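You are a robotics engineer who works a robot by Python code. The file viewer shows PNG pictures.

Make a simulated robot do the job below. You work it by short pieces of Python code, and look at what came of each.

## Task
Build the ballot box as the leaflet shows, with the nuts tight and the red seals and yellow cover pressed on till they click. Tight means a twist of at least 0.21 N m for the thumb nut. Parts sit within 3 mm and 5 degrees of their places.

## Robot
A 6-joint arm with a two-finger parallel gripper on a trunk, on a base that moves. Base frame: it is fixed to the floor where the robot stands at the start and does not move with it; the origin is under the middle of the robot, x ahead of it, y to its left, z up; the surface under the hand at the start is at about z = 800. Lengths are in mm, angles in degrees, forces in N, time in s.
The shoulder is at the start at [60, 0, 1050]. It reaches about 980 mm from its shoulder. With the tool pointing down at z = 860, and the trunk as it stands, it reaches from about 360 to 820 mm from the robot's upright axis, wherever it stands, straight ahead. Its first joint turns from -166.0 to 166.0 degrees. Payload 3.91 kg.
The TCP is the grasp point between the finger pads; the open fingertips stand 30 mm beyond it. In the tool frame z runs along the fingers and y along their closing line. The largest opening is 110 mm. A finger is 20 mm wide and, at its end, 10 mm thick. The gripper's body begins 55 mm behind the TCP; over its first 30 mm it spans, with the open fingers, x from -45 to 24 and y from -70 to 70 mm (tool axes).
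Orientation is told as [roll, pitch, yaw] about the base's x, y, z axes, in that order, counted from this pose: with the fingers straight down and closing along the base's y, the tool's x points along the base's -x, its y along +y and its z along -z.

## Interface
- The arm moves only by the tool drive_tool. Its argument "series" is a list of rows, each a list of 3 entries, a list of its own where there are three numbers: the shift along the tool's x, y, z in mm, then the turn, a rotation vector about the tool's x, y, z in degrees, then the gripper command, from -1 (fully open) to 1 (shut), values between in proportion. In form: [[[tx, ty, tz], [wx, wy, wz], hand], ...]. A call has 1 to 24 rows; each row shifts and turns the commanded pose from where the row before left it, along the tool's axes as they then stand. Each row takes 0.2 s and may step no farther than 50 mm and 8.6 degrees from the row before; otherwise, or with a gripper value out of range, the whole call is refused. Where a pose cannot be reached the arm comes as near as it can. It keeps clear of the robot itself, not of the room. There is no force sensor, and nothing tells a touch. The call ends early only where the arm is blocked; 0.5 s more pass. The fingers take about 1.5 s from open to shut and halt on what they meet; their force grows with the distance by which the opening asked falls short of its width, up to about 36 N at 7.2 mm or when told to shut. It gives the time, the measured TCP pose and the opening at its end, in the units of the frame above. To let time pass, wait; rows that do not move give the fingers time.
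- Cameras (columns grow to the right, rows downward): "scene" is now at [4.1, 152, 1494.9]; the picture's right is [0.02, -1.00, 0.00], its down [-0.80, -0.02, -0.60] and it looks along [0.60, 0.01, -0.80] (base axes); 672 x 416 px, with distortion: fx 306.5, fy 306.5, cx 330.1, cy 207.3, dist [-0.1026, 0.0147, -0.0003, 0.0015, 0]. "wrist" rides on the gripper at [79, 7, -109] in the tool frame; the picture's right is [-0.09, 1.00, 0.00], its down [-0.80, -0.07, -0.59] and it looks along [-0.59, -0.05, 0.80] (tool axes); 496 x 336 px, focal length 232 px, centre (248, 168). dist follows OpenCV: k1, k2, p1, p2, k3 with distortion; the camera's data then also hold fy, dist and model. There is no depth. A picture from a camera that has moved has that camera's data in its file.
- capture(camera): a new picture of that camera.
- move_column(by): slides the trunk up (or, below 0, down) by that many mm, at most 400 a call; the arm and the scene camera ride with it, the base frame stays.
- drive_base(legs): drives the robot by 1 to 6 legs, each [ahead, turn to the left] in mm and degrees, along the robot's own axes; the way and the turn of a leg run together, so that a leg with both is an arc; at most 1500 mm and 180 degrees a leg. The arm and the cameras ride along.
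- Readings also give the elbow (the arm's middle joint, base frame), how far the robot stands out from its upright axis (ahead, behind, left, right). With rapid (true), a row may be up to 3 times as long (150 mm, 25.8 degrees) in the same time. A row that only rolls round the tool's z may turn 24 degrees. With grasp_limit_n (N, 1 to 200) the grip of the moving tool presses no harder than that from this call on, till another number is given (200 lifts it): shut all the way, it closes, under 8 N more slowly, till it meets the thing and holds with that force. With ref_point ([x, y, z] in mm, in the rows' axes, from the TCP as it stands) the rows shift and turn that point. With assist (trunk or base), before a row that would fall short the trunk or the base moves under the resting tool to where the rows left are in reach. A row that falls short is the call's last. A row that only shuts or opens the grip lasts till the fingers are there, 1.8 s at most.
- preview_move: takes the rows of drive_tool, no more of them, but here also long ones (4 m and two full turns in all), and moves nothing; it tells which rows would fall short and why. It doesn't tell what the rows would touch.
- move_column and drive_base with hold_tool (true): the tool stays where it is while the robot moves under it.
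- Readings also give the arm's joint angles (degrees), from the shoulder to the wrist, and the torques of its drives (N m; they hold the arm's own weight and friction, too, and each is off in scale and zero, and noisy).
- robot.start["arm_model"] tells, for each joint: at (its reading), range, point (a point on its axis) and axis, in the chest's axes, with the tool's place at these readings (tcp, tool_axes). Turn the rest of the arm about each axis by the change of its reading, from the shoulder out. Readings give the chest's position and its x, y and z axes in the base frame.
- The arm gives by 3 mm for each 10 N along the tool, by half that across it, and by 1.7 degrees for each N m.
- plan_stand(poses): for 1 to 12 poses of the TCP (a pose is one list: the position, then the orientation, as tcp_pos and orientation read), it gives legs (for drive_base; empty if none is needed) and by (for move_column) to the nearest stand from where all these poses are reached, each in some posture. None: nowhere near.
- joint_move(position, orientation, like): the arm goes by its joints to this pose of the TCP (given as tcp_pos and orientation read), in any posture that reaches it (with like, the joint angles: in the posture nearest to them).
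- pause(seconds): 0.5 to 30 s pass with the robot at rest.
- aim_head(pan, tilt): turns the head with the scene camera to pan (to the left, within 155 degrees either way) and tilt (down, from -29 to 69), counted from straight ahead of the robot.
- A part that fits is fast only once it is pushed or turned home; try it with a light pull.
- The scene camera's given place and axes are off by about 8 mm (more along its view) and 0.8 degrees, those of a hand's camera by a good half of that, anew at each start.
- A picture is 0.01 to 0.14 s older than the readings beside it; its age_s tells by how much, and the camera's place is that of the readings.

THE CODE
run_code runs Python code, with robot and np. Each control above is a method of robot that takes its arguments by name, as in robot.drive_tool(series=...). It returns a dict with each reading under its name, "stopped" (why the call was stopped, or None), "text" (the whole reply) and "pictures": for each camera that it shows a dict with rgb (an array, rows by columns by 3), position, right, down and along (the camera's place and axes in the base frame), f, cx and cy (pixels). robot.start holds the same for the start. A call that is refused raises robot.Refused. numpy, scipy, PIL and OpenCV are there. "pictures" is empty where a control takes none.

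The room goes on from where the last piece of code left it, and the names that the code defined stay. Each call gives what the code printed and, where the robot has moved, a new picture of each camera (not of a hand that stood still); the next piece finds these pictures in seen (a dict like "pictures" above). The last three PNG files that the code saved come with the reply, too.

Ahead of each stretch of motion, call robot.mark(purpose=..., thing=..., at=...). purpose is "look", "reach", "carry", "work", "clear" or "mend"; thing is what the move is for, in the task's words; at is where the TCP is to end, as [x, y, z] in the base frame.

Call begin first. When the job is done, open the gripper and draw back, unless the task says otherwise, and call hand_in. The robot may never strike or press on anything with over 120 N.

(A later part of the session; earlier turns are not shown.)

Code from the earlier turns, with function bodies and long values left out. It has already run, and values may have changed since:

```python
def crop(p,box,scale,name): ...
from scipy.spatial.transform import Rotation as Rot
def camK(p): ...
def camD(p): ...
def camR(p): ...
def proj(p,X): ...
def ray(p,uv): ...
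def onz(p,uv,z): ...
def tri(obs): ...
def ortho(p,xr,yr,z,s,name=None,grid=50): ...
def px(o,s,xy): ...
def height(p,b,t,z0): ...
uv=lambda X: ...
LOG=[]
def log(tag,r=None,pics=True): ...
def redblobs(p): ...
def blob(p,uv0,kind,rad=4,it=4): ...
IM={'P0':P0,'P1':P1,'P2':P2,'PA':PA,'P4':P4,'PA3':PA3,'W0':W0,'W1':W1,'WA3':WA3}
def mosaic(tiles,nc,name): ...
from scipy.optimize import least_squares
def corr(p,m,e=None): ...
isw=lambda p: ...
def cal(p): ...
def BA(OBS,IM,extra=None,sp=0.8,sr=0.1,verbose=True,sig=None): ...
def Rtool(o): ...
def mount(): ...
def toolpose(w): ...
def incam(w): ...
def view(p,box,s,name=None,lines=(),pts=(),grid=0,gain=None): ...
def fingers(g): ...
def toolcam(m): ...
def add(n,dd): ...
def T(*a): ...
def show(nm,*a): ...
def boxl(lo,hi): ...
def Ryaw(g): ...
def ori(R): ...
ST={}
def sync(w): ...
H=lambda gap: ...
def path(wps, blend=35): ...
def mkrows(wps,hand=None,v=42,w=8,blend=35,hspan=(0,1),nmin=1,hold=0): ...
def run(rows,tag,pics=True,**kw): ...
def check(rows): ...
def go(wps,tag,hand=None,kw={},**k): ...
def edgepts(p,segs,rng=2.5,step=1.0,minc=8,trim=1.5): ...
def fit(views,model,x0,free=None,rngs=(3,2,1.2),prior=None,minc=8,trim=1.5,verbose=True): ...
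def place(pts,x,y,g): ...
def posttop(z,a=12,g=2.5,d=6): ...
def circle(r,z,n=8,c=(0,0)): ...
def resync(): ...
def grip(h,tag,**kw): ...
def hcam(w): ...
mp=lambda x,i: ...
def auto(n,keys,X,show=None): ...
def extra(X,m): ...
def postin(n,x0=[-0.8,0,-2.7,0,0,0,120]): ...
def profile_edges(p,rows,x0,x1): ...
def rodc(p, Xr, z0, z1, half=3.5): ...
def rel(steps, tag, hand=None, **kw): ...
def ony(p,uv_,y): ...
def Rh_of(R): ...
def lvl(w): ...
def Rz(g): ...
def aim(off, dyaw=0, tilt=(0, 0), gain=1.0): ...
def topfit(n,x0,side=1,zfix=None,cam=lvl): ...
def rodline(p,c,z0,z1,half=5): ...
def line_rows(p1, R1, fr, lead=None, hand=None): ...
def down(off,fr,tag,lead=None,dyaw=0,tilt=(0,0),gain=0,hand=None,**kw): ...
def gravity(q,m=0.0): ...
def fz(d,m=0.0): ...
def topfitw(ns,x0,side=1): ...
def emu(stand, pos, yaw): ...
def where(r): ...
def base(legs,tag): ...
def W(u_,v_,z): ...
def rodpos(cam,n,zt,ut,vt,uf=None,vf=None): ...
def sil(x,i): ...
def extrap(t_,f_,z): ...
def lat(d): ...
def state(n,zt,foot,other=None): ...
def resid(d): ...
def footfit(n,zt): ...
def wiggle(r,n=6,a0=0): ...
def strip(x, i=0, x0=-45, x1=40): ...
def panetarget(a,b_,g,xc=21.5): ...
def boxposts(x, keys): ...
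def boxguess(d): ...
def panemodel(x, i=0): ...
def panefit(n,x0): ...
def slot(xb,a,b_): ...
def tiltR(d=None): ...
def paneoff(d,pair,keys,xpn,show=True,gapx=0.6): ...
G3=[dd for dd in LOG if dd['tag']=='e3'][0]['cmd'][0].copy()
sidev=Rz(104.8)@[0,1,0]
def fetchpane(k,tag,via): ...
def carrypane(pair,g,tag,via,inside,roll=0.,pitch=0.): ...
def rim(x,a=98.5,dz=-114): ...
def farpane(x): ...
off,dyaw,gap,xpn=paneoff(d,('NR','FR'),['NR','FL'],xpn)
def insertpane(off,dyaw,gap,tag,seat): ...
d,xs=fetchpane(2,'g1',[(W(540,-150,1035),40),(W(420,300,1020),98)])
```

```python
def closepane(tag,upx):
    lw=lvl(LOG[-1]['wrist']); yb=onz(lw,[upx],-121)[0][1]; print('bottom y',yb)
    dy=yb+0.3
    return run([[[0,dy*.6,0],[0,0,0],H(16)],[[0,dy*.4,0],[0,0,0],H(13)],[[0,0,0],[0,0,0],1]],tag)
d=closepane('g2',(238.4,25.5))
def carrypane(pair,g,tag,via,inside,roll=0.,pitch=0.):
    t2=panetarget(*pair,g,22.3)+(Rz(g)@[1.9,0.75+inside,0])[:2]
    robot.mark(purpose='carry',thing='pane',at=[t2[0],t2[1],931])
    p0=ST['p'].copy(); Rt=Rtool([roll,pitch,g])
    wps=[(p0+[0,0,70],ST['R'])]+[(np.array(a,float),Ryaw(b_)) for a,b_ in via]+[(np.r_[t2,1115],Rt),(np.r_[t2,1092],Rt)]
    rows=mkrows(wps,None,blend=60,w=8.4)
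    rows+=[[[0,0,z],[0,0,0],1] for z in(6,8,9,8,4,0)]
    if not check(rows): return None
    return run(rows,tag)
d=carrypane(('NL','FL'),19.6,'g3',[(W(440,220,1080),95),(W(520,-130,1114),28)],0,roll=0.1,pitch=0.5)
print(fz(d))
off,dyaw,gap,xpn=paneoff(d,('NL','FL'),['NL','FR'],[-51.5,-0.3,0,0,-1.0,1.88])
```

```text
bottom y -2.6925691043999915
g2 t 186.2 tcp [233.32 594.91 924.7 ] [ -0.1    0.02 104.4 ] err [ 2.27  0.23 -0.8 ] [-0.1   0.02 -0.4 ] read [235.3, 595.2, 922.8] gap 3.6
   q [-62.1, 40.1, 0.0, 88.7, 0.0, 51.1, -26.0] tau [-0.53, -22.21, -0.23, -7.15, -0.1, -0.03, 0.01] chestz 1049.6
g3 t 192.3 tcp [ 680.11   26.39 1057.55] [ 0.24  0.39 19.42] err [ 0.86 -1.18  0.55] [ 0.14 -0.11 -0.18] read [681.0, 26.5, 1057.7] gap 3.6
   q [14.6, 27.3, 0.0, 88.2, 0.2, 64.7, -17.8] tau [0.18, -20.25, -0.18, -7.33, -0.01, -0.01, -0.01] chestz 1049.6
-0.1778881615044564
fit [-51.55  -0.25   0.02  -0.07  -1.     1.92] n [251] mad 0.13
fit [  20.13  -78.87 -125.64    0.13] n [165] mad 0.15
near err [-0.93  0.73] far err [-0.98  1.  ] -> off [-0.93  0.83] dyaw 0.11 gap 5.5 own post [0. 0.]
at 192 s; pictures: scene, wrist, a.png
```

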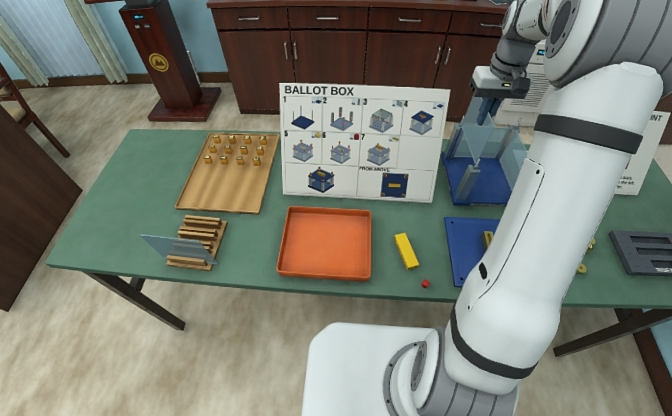

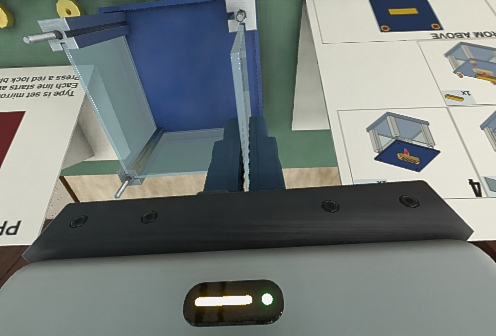

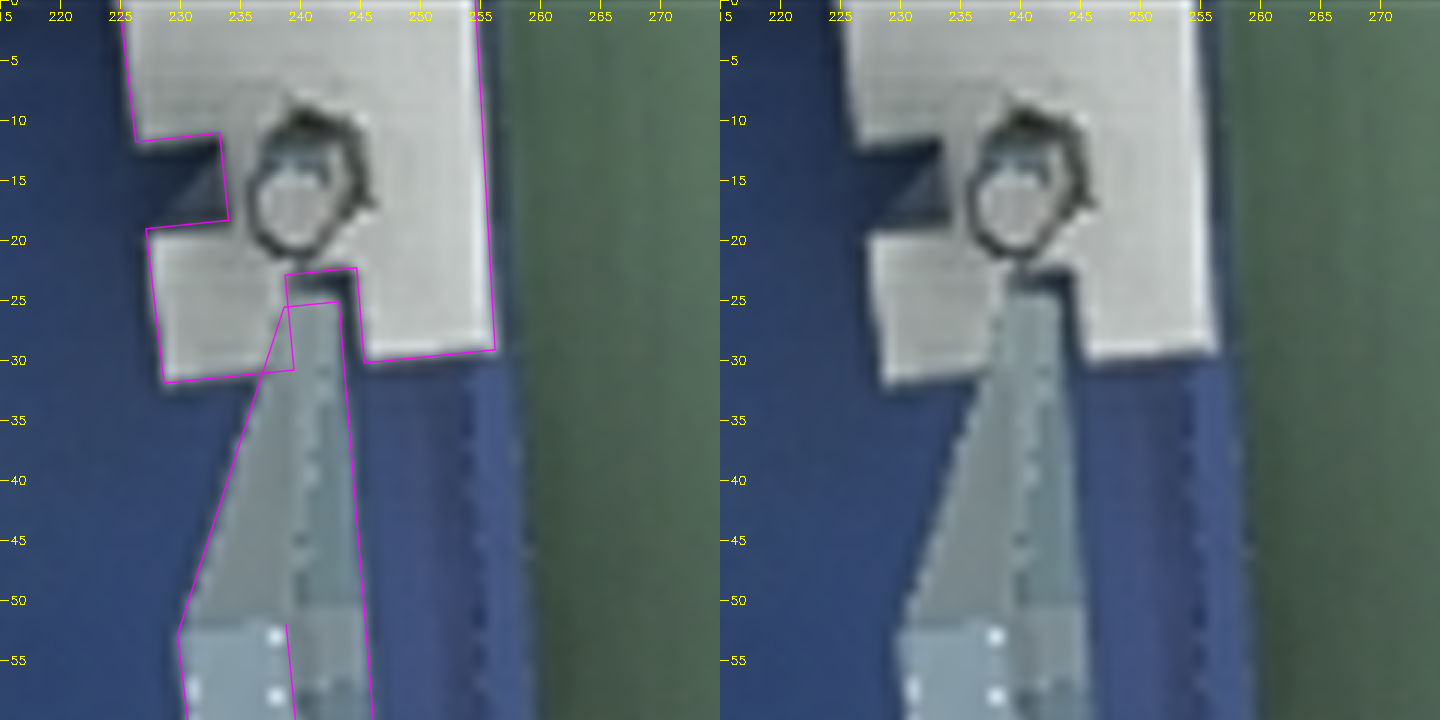

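```python
d=insertpane([-0.5,0.75],0.08,gap,'g4',928.6)
view(hcam(d['wrist']),(195,0,295,90),10,'a.png',grid=5)
```

```text
g4a t 193.7 tcp [ 680.15   27.06 1047.41] [ 0.16  0.36 19.35] err [ 1.62 -1.05  0.4 ] [ 0.06 -0.14 -0.33] read [681.2, 27.8, 1047.5] gap 3.6
   q [14.5, 27.8, 0.0, 89.1, 0.1, 63.3, -17.6] tau [-0.17, -20.05, 0.06, -7.95, 0.0, 0.11, -0.01] chestz 1049.6
Fz 0.3175025252833696 (np.float64(-0.3), 0.4)
g4b t 195.4 tcp [ 681.24   26.33 1000.97] [ 0.16  0.31 19.29] err [ 2.71 -1.78 -1.04] [ 0.06 -0.19 -0.39] read [680.6, 27.1, 1001.5] gap 3.6
   q [14.5, 30.6, 0.0, 92.2, 0.2, 57.5, -17.7] tau [0.11, -21.04, -0.25, -7.43, -0.06, 0.0, -0.06] chestz 1049.6
Fz -0.82303280332608 (np.float64(0.2), 0.0)
g4c t 197.9 tcp [682.09  27.86 929.7 ] [ 0.21  0.14 19.4 ] err [ 3.56 -0.25  1.1 ] [ 0.11 -0.36 -0.28] read [682.7, 27.4, 930.7] gap 3.6
   q [14.6, 35.9, 0.0, 95.6, 0.4, 48.6, -17.9] tau [-0.63, -19.84, -0.13, -6.22, -0.09, -0.1, -0.01] chestz 1049.7
Fz 2.9580556779694995 (np.float64(-1.2), -0.3)
at 198 s; pictures: scene, wrist, a.png
```

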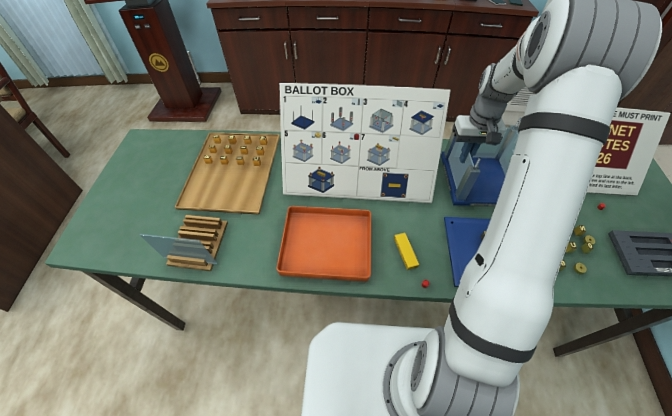

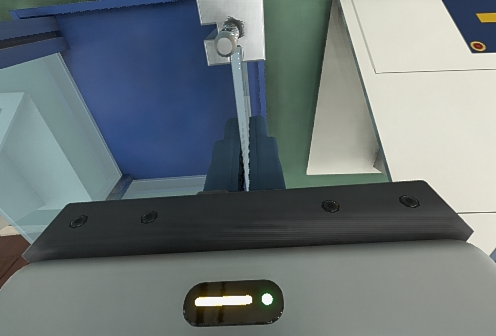

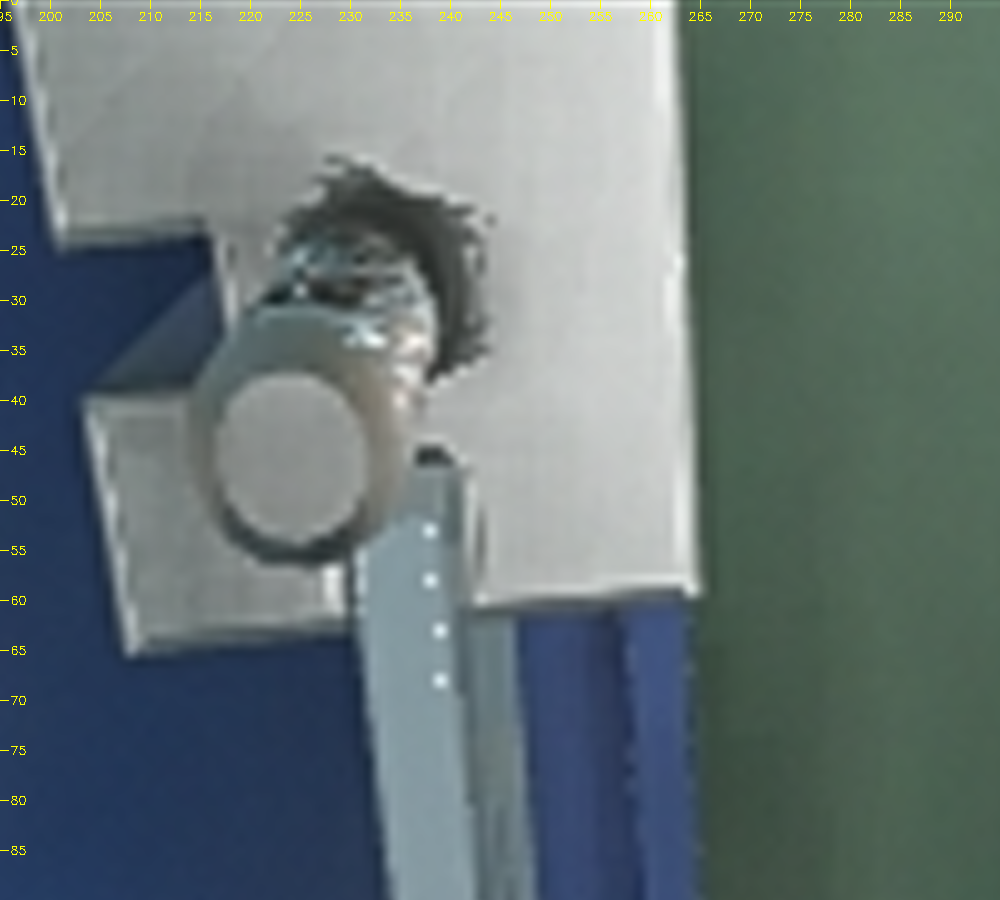

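```python
robot.mark(purpose='clear',thing='pane',at=[680,27,1030])
d=grip(H(18),'h0')
G3=G3-sidev*1.7
d,xs=fetchpane(3,'h1',[(W(520,-110,1035),35),(W(390,300,1020),98)])
```

```text
h0 t 198.7 tcp [681.16  27.59 927.49] [ 0.25  0.58 19.43] err [ 2.64 -0.52 -1.11] [ 0.15  0.08 -0.25] read [682.0, 28.1, 929.8] gap 18.3
   q [14.5, 36.2, 0.0, 95.2, 0.1, 49.1, -17.6] tau [-0.01, -20.92, 0.31, -7.06, -0.08, 0.18, 0.03] chestz 1049.6
h1 t 204.8 tcp [198.35 585.4  924.09] [ -0.29   0.12 104.52] err [ 3.46  0.28 -1.41] [-0.29  0.12 -0.28] read [200.0, 585.7, 924.0] gap 19.4
   q [-65.4, 38.2, 0.0, 92.4, -0.3, 49.3, -22.5] tau [0.34, -22.06, 0.27, -6.51, -0.12, -0.04, -0.05] chestz 1049.9
fit [ 2.21  0.15 -1.05  1.85] n [108] mad 0.21
at 205 s; pictures: scene, wrist, a.png
```

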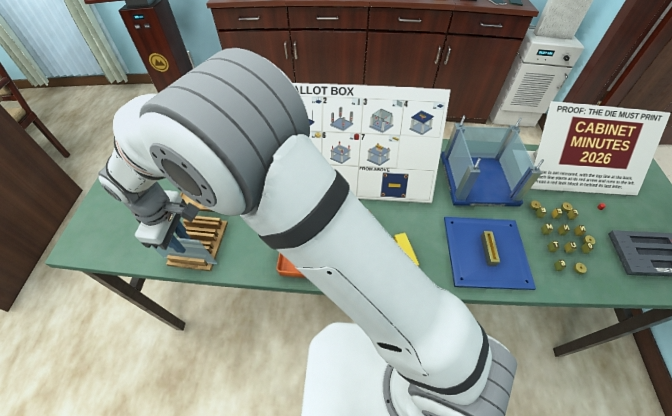

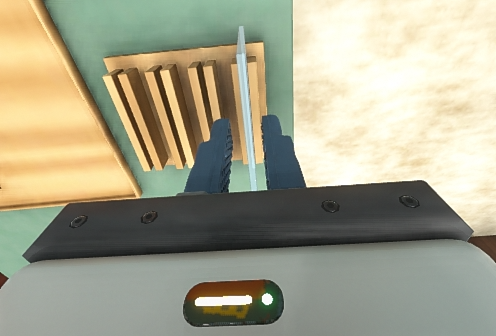

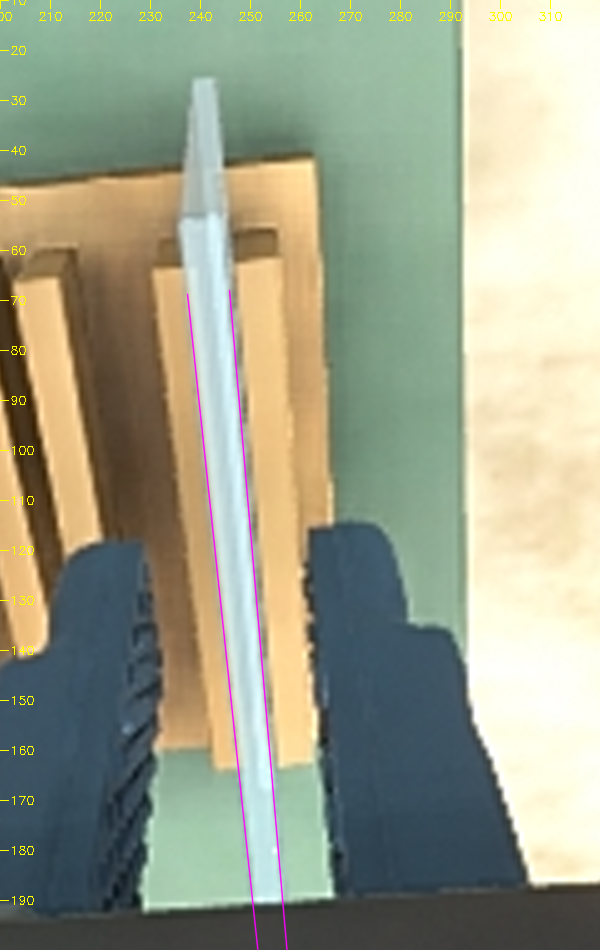

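```python
d=grip(1,'h2')
d=carrypane(('NR','NL'),109.7,'h3',[(W(430,200,1085),106),(W(540,-170,1114),109)],0,roll=0.35,pitch=0.0)
print(fz(d))
off,dyaw,gap,xpn=paneoff(d,('NR','NL'),['NR','FL'],[-51.0,-0.3,0,0,-1.0,1.88])
```

```text
h2 t 205.6 tcp [198.33 585.41 924.  ] [ -0.29   0.11 104.53] err [ 3.43  0.29 -1.5 ] [-0.29  0.11 -0.27] read [200.0, 585.7, 923.9] gap 3.2
   q [-65.4, 38.2, 0.0, 92.4, -0.3, 49.3, -22.6] tau [0.27, -21.73, 0.08, -6.66, -0.11, 0.06, -0.06] chestz 1049.9
h3 t 212.0 tcp [ 658.37  -89.34 1058.12] [ -0.11   0.08 109.47] err [ 2.13 -1.47  1.12] [-0.46  0.08 -0.23] read [658.7, -89.5, 1056.9] gap 3.2
   q [26.5, 25.3, 0.0, 91.4, -0.1, 63.3, -119.7] tau [-0.4, -20.28, 0.1, -7.76, -0.05, -0.01, -0.03] chestz 1049.9
-1.8447470048405203
fit [-50.49  -0.28  -0.05  -0.07  -1.     1.88] n [243] mad 0.1
fit [  23.29  -80.62 -125.32  -89.95] n [170] mad 0.23
near err [ 0.62 -0.18] far err [0.58 0.03] -> off [ 0.62 -0.11] dyaw 0.08 gap 4.9 own post [-0.01  0.05]
at 212 s; pictures: scene, wrist, a.png
```

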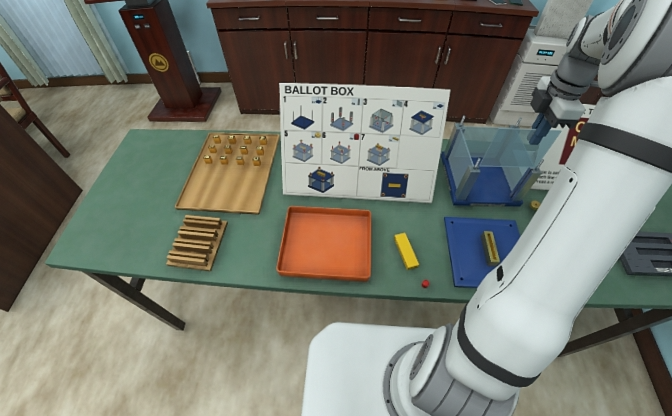

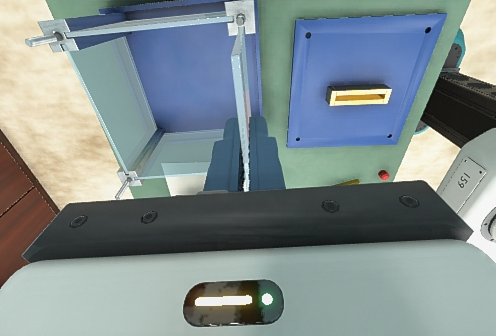

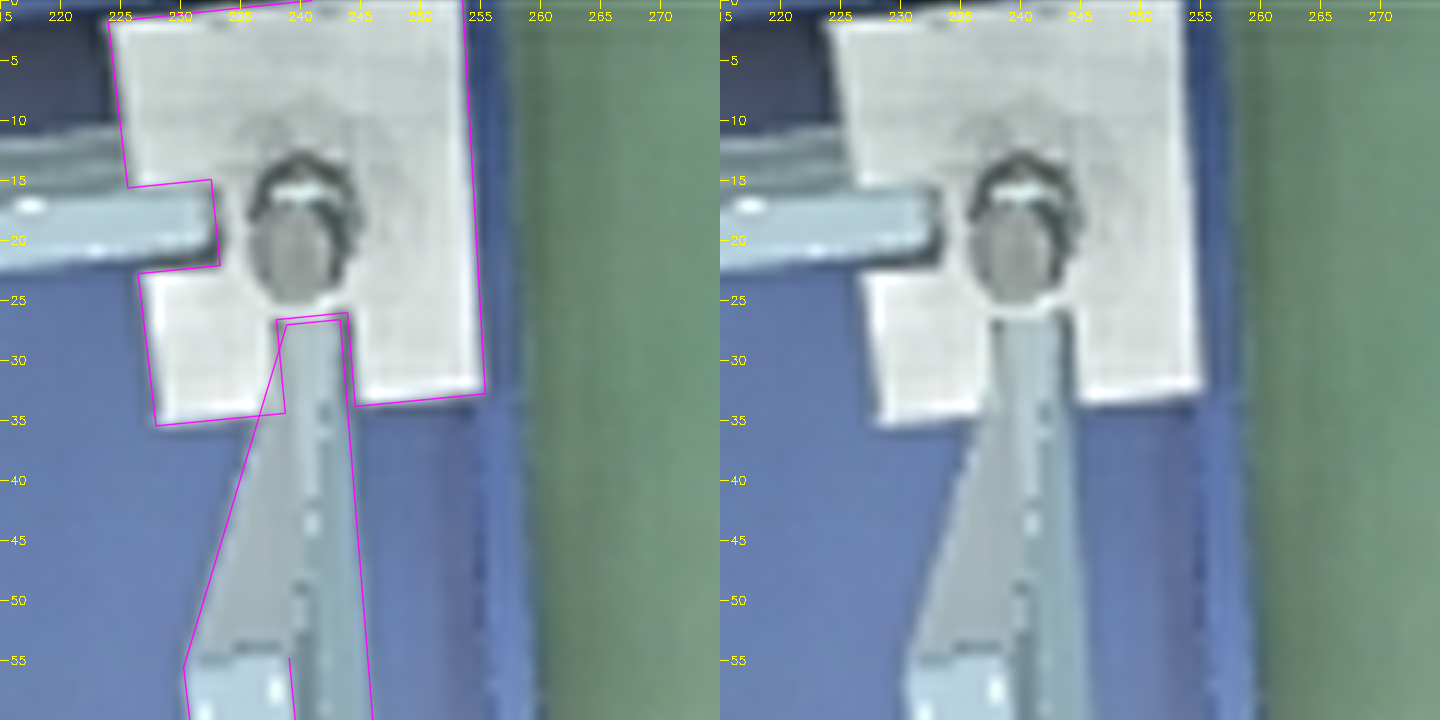

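```python
d=insertpane([0.7,-0.1],0.06,gap,'h4',928.6)
view(hcam(d['wrist']),(195,0,295,90),10,'a.png',grid=5)
view(IM['h3w'],(280,0,460,160),7,'b.png',grid=10)
```

```text
h4a t 213.4 tcp [ 656.5   -88.81 1048.43] [ -0.02   0.14 109.52] err [ 0.39 -1.63  0.82] [-0.37  0.14 -0.24] read [656.8, -88.1, 1046.9] gap 3.2
   q [26.5, 25.7, 0.0, 92.5, -0.1, 61.8, -119.6] tau [0.5, -19.93, 0.1, -7.5, 0.03, -0.04, -0.08] chestz 1049.9
Fz -1.1319903954181647 (np.float64(1.0), -0.1)
h4b t 215.3 tcp [ 657.22  -87.31 1003.24] [ -0.04   0.13 109.59] err [ 1.11 -0.14  0.63] [-0.39  0.13 -0.17] read [658.1, -88.5, 1003.9] gap 3.2
   q [26.4, 28.5, 0.0, 95.6, -0.1, 56.0, -119.5] tau [0.63, -20.6, 0.22, -7.25, 0.04, -0.03, -0.06] chestz 1049.9
Fz -1.6821959095222578 (np.float64(1.3), -0.1)
h4c t 217.6 tcp [657.94 -87.07 930.86] [ -0.03   0.05 109.6 ] err [1.84 0.11 2.26] [-0.38  0.05 -0.16] read [658.9, -87.8, 928.7] gap 3.2
   q [26.3, 34.2, 0.0, 98.9, 0.0, 47.0, -119.5] tau [-0.14, -18.78, -0.14, -5.75, 0.11, -0.14, -0.09] chestz 1050.0
Fz 3.6798633290323908 (np.float64(-0.3), -0.5)
at 218 s; pictures: scene, wrist, a.png, b.png
```

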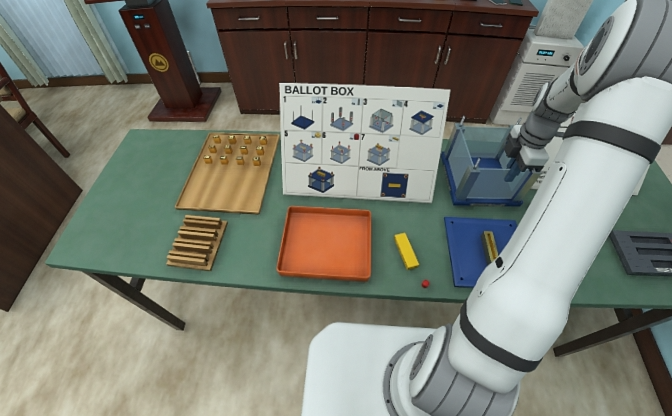

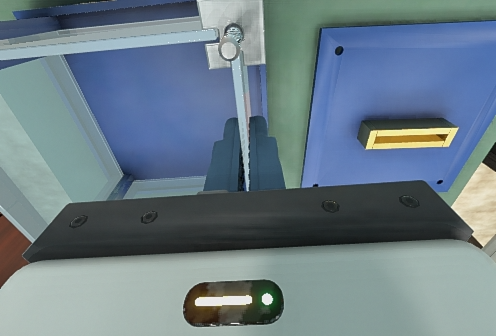

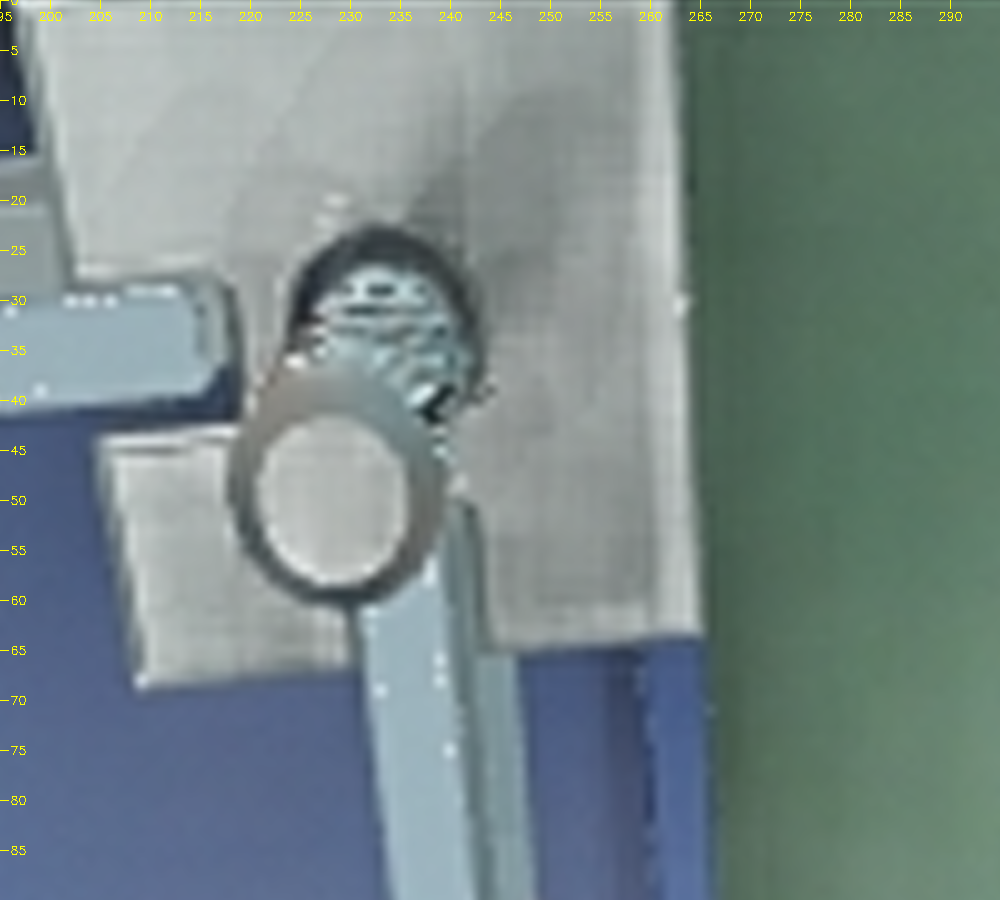

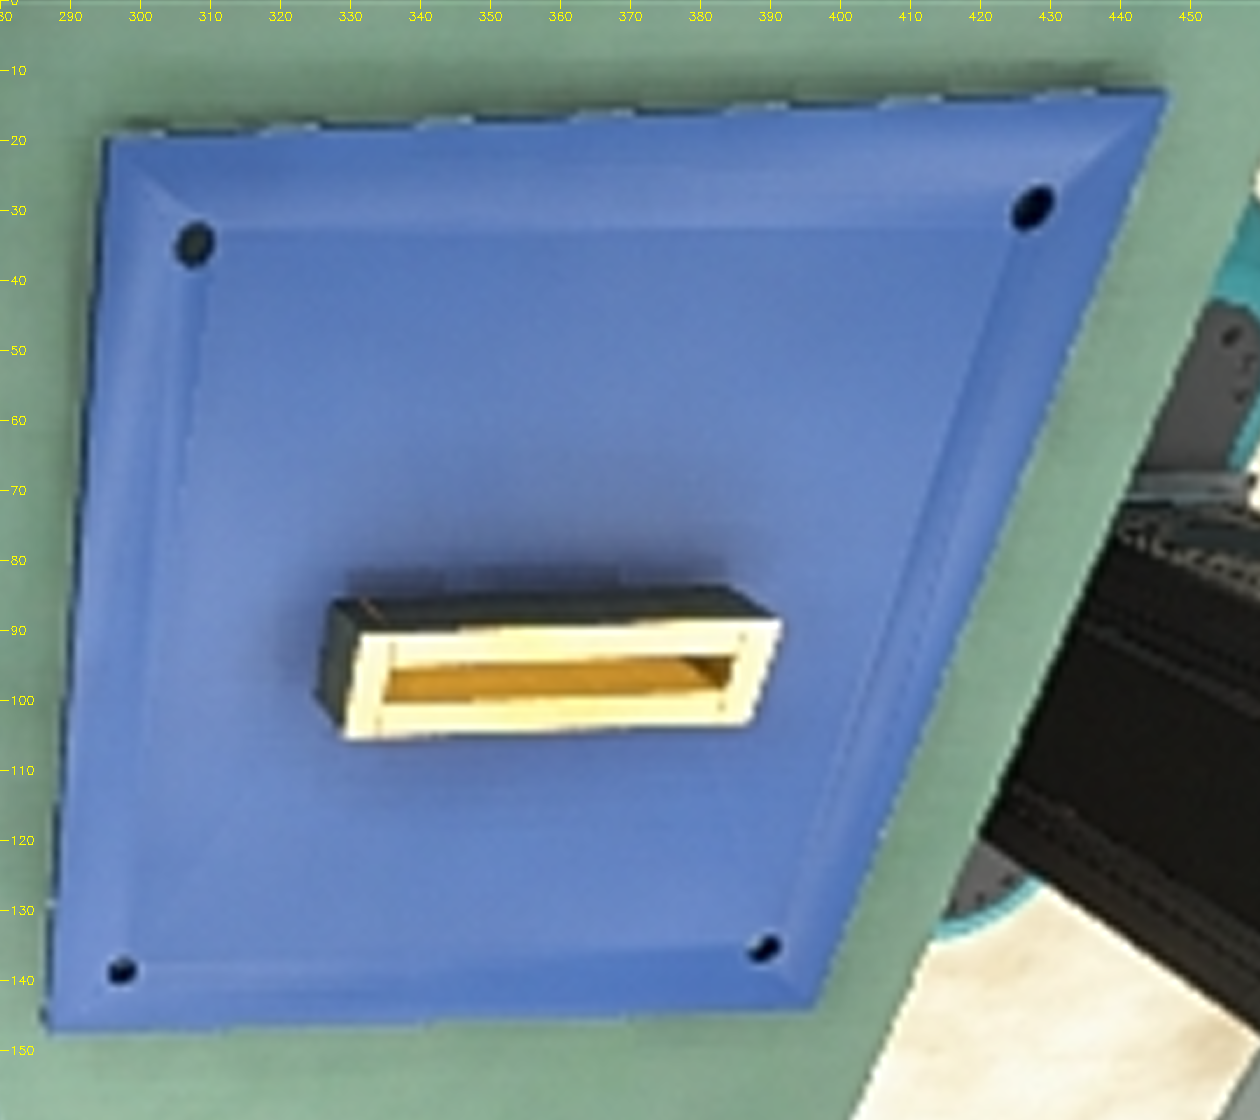

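```python
def rect(a,b_,z): 
    c=[(-a,-b_,z),(a,-b_,z),(a,b_,z),(-a,b_,z),(-a,-b_,z)]; return [[c[i],c[i+1]] for i in range(4)]
def fused(n):
    # wrist camera with position averaged with the TCP reading
    dd=[q for q in LOG if q['tag']==n][-1]; w=cal(dd['wrist']); p,R=toolpose(dd['wrist'])
    w['position']=w['position']+(np.array(dd['r']['tcp_pos'])-p)/2; return w
w=fused('h3')
hs=[blob(w,q,'darkb',5) for q in[(307.8,34.8),(427.4,29.6),(389,135.4),(297.3,138.5)]]
def holefit(w,hs,idx,x0):
    cs=[(80,-80),(-80,-80),(-80,80),(80,80)]
    f=lambda x:(proj(w,place([[*cs[i],x[2]] for i in idx],x[0],x[1],x[3]))-np.array(hs)).ravel()
    s=least_squares(f,x0); print('holes',s.x.round(2),s.fun.round(2)); return s.x
xl=holefit(w,hs,[0,1,2,3],[485,-86,805,17])
for z in(820,825,830): 
    c=onz(w,[(331.2,90),(391.5,88.2),(387.2,103),(328.8,105.7)],z); print(z,c.mean(0).round(1),np.linalg.norm(c[0]-c[1]).round(1),np.linalg.norm(c[1]-c[2]).round(1))
mc=lambda x,i:place(rect(x[4],x[5],x[2]),x[0],x[1],x[3])
xc=fit([w],mc,[xl[0],xl[1],825,xl[3],43,11],free=[2,4,5,0],trim=1)
ml=lambda x,i:place(rect(x[4],x[4],x[2]),x[0],x[1],x[3])
xl2=fit([w],ml,[xl[0],xl[1],xl[2],xl[3],96],free=[0,1,3,4])
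print(onz(w,[(327.2,85.8),(325,100.5),(383,83.5)],xl[2]))
print(place([[xc[4],-xc[5],0],[xc[4],xc[5],0],[-xc[4],-xc[5],0]],xc[0],xc[1],xc[3]))
view(w,(280,0,460,160),7,'b.png',lines=list(mc(xc,0))+list(ml(xl2,0)))
```

```text
holes [486.7  -85.43 802.93  16.85] [-0.08  0.02  0.03  0.02  0.    0.06  0.06 -0.1 ]
820 [483.1 -84.  820. ] 87.9 22.4
825 [485.9 -85.1 825. ] 86.6 22.0
830 [488.7 -86.2 830. ] 85.4 21.7
fit [486.67 -85.43 826.83  16.85  43.09  11.06] n [143] mad 0.16
fit [486.64 -85.42 802.93  16.84  97.71] n [466] mad 0.13
[[ 530.53378811  -83.2352714   802.93153701]
 [ 523.63086262  -61.28909505  802.93153701]
 [ 449.95031706 -107.88123033  802.93153701]]
[[ 531.11917312  -83.52275337    0.        ]
 [ 524.70757864  -62.3562514     0.        ]
 [ 448.63061469 -108.50955501    0.        ]]
at 218 s; pictures: b.png
```

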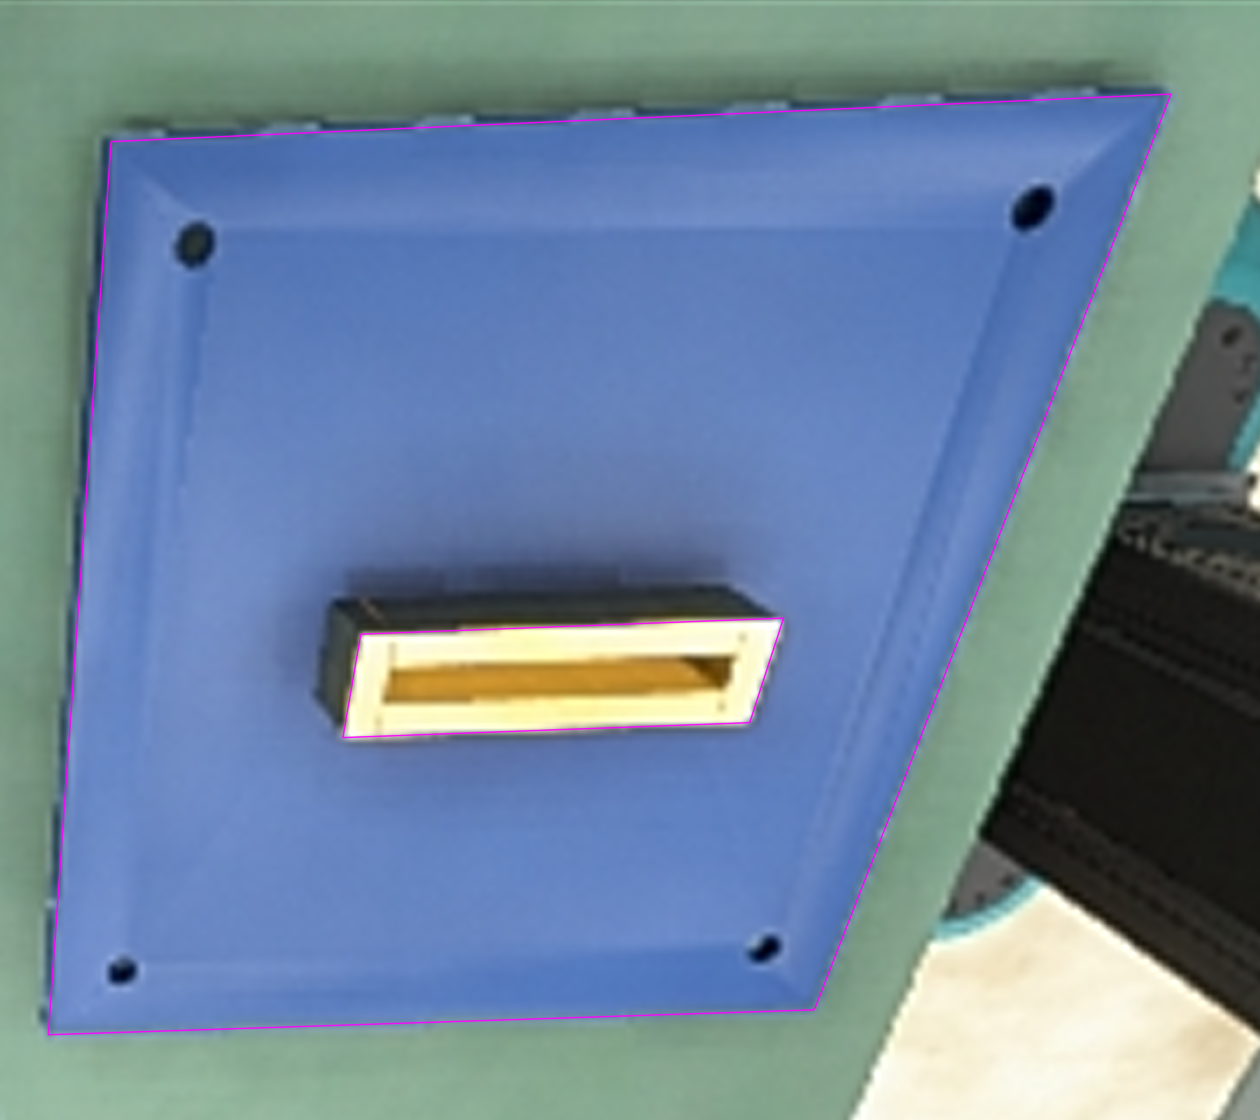

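```python
robot.mark(purpose='clear',thing='pane',at=[657,-88,1010])
d=grip(H(18),'i0')
robot.mark(purpose='reach',thing='lid',at=[486.7,-85.4,837])
p0=ST['p'].copy()
wps=[(p0+[0,0,90],ST['R']),(np.array([500,-85,1010.]),Ryaw(35)),(np.array([485.2,-84.3,930.]),Ryaw(17.05)),(np.array([485.2,-84.3,900.]),Ryaw(17.05))]
rows=mkrows(wps,H(42),blend=40,hspan=(.3,.8),w=8.4)+[[[0,0,z],[0,0,0],H(42)] for z in(10,7,3)]
if check(rows): d=run(rows,'i1')
lw=lvl(d['wrist']); zt=(ST['m'][2]+d['r']['tcp_pos'][2])/2
def lidmodel(x,i=0):
    # x,y, top z, yaw, roll, pitch
    a=97.7
    segs=[[(-a,a,0),(55,a,0)],[(-a,-a,0),(55,-a,0)],[(-a,-a,0),(-a,a,0)],[(-43,-11,24),(-43,11,24)],[(-43,-11,24),(-16,-11,24)],[(-43,11,24),(-16,11,24)]]
    return np.array(segs,float)@Rot.from_euler('xyz',[x[4],x[5],x[3]],degrees=True).as_matrix().T+x[:3]
xl=fit([lw],lidmodel,[0,0,803.5-zt,0,0,0],free=[0,1,2,3],rngs=(5,3,1.5))
view(lw,(0,0,496,200),3,'a.png',lines=lidmodel(xl))
```

```text
i0 t 218.4 tcp [656.35 -87.85 929.35] [ -0.06   0.05 109.56] err [ 0.25 -0.67  0.75] [-0.41  0.05 -0.2 ] read [659.4, -86.0, 928.0] gap 18.6
   q [26.3, 34.3, 0.0, 98.9, 0.0, 46.8, -119.5] tau [0.29, -21.08, -0.26, -5.84, -0.08, 0.02, -0.03] chestz 1049.9
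i1 t 222.5 tcp [487.94 -84.22 879.49] [-0.03 -0.12 16.74] err [ 2.74  0.08 -0.51] [-0.03 -0.12 -0.31] read [488.1, -84.3, 878.7] gap 42.2
   q [30.4, 23.1, 0.0, 131.6, 0.4, 25.1, -31.1] tau [0.31, -14.19, 0.06, -4.08, -0.04, -0.01, -0.02] chestz 1049.9
fit [ -1.37  -1.74 -73.71   0.18   0.     0.  ] n [450] mad 0.1
at 222 s; pictures: scene, wrist, a.png
```

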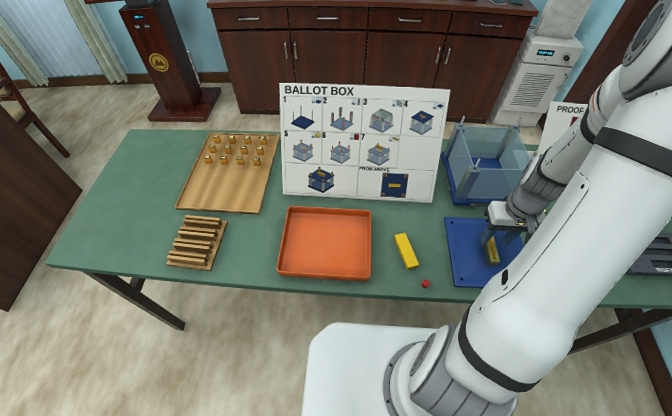

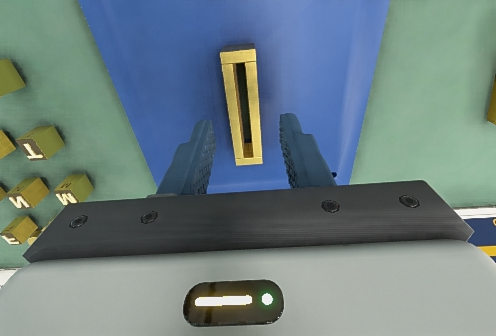

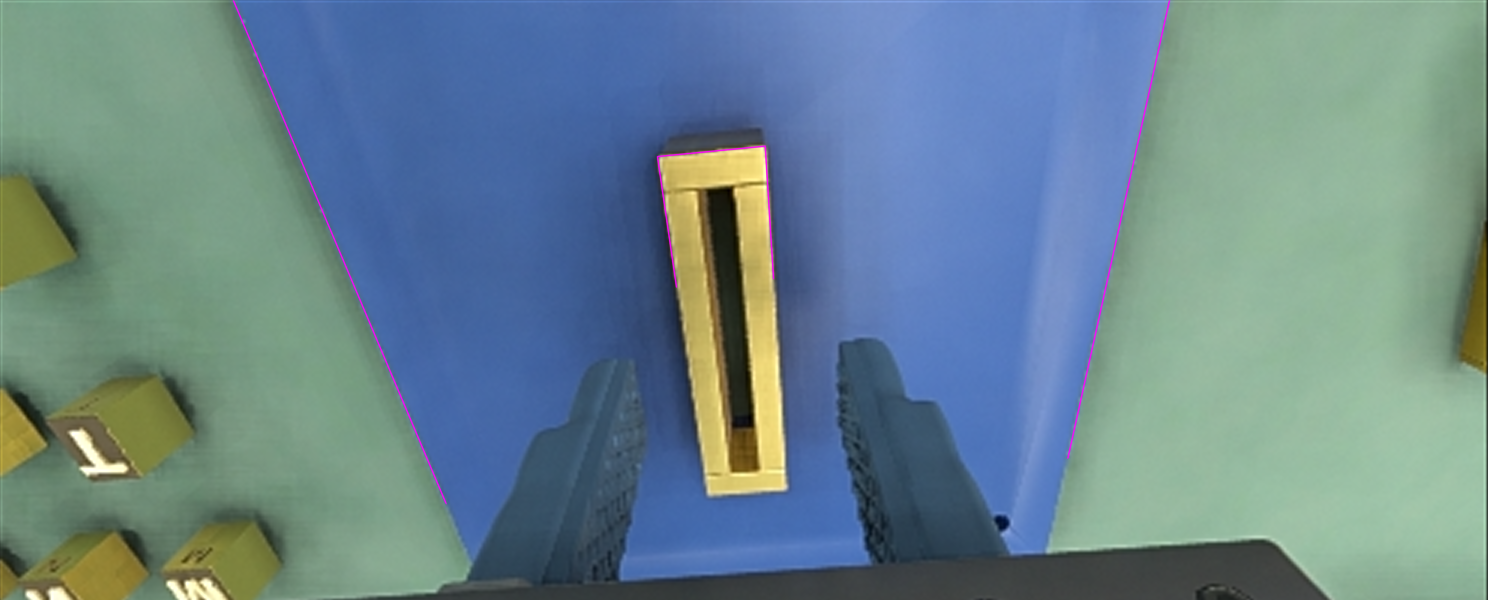

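```python
xc=fit([lw],mc,[xl[0],xl[1],xl[2]+24,xl[3],43,11],free=[0,1,4,5],trim=1)
print('far hole',onz(lw,blob(lw,(333.8,174.2),'darkb',4),xl[2]))
d=down([xl[0],xl[1],xl[2]+33.5],[6,11,11,8,4],'i2',lead=.6,dyaw=xl[3],hand=H(32))
d=grip(1,'i3')
hw=hcam(d['wrist'])
xl=fit([hw],lidmodel,[0,0,-33.5,0,0,0],rngs=(4,2,1.5))
view(hw,(0,0,496,200),3,'a.png',lines=lidmodel(xl))
```

```text
fit [ -1.69  -1.65 -49.71   0.18  42.68  10.97] n [286] mad 0.12
far hole [[ 77.44896556  78.37979923 -73.70850698]]
i2 t 223.9 tcp [486.75 -87.22 839.51] [ 0.02 -0.07 16.99] err [ 2.36 -0.86 -0.28] [ 0.02 -0.07 -0.24] read [487.1, -88.4, 838.5] gap 33.0
   q [30.9, 29.1, 0.0, 131.8, 0.5, 19.0, -32.1] tau [0.14, -16.36, 0.02, -3.45, -0.05, 0.05, 0.03] chestz 1049.9
i3 t 224.6 tcp [486.79 -87.21 839.45] [ 0.   -0.03 16.96] err [ 2.39 -0.85 -0.34] [ 0.   -0.03 -0.26] read [487.1, -88.4, 838.4] gap 21.5
   q [30.9, 29.2, 0.0, 131.8, 0.4, 19.0, -31.9] tau [0.03, -16.68, 0.13, -3.35, -0.08, 0.02, 0.01] chestz 1049.9
fit [  0.12  -0.1  -33.01   0.02  -0.08   0.15] n [552] mad 0.1
at 225 s; pictures: scene, wrist, a.png
```

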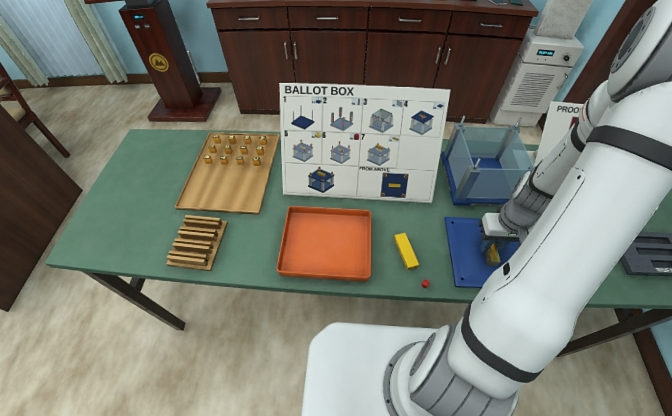

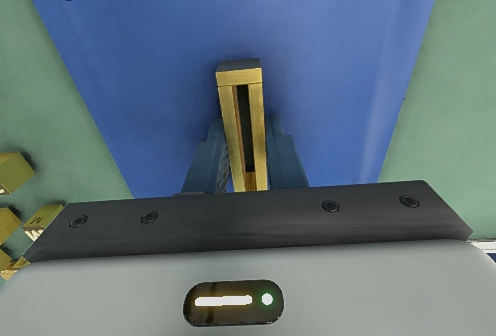

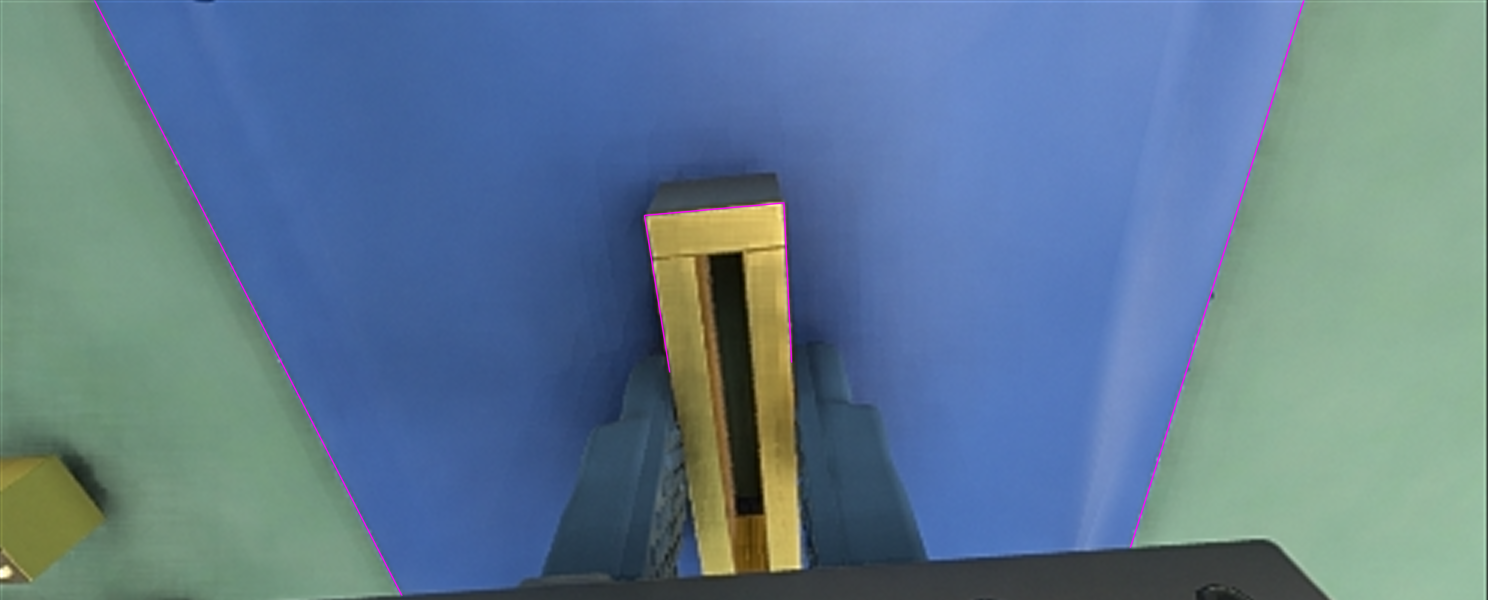

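```python
robot.mark(purpose='carry',thing='lid',at=[725.7,-41.7,974])
p0=ST['p'].copy(); Rt=Rtool([.35,0,109.72]); t2=np.array([724.35,-39.6])
wps=[(p0+[0,0,80],ST['R']),(np.r_[p0[:2]+[10,3],1050],Ryaw(85)),(np.array([600,-63,1058.]),Rt),(np.r_[t2,1058],Rt),(np.r_[t2,1036],Rt)]
rows=mkrows(wps,None,blend=45,w=8.0,v=36)+[[[0,0,z],[0,0,0],1] for z in(7,7,5,3,0)]
if check(rows): d=run(rows,'i4')
print(fz(d))
hw=hcam(d['wrist'])
xl=fit([hw],lidmodel,xl,rngs=(4,2,1.5))
view(hw,(0,0,496,200),3,'a.png',lines=lidmodel(xl))
view(cal(d['scene']),(440,90,560,210),9,'b.png',grid=10)
```

```text
i4 t 229.7 tcp [ 727.33  -40.04 1013.51] [ -0.03   0.3  109.65] err [ 3.1  -0.39 -0.49] [-0.38  0.3  -0.07] read [726.4, -41.2, 1014.5] gap 21.5
   q [20.9, 36.0, 0.0, 80.6, -0.3, 63.4, -114.0] tau [0.52, -23.99, 0.19, -8.79, -0.04, 0.08, -0.09] chestz 1049.9
-1.7959841632094067
fit [  0.09  -0.08 -38.17   0.03   0.05  -0.03] n [536] mad 0.09
at 230 s; pictures: scene, wrist, a.png, b.png
```

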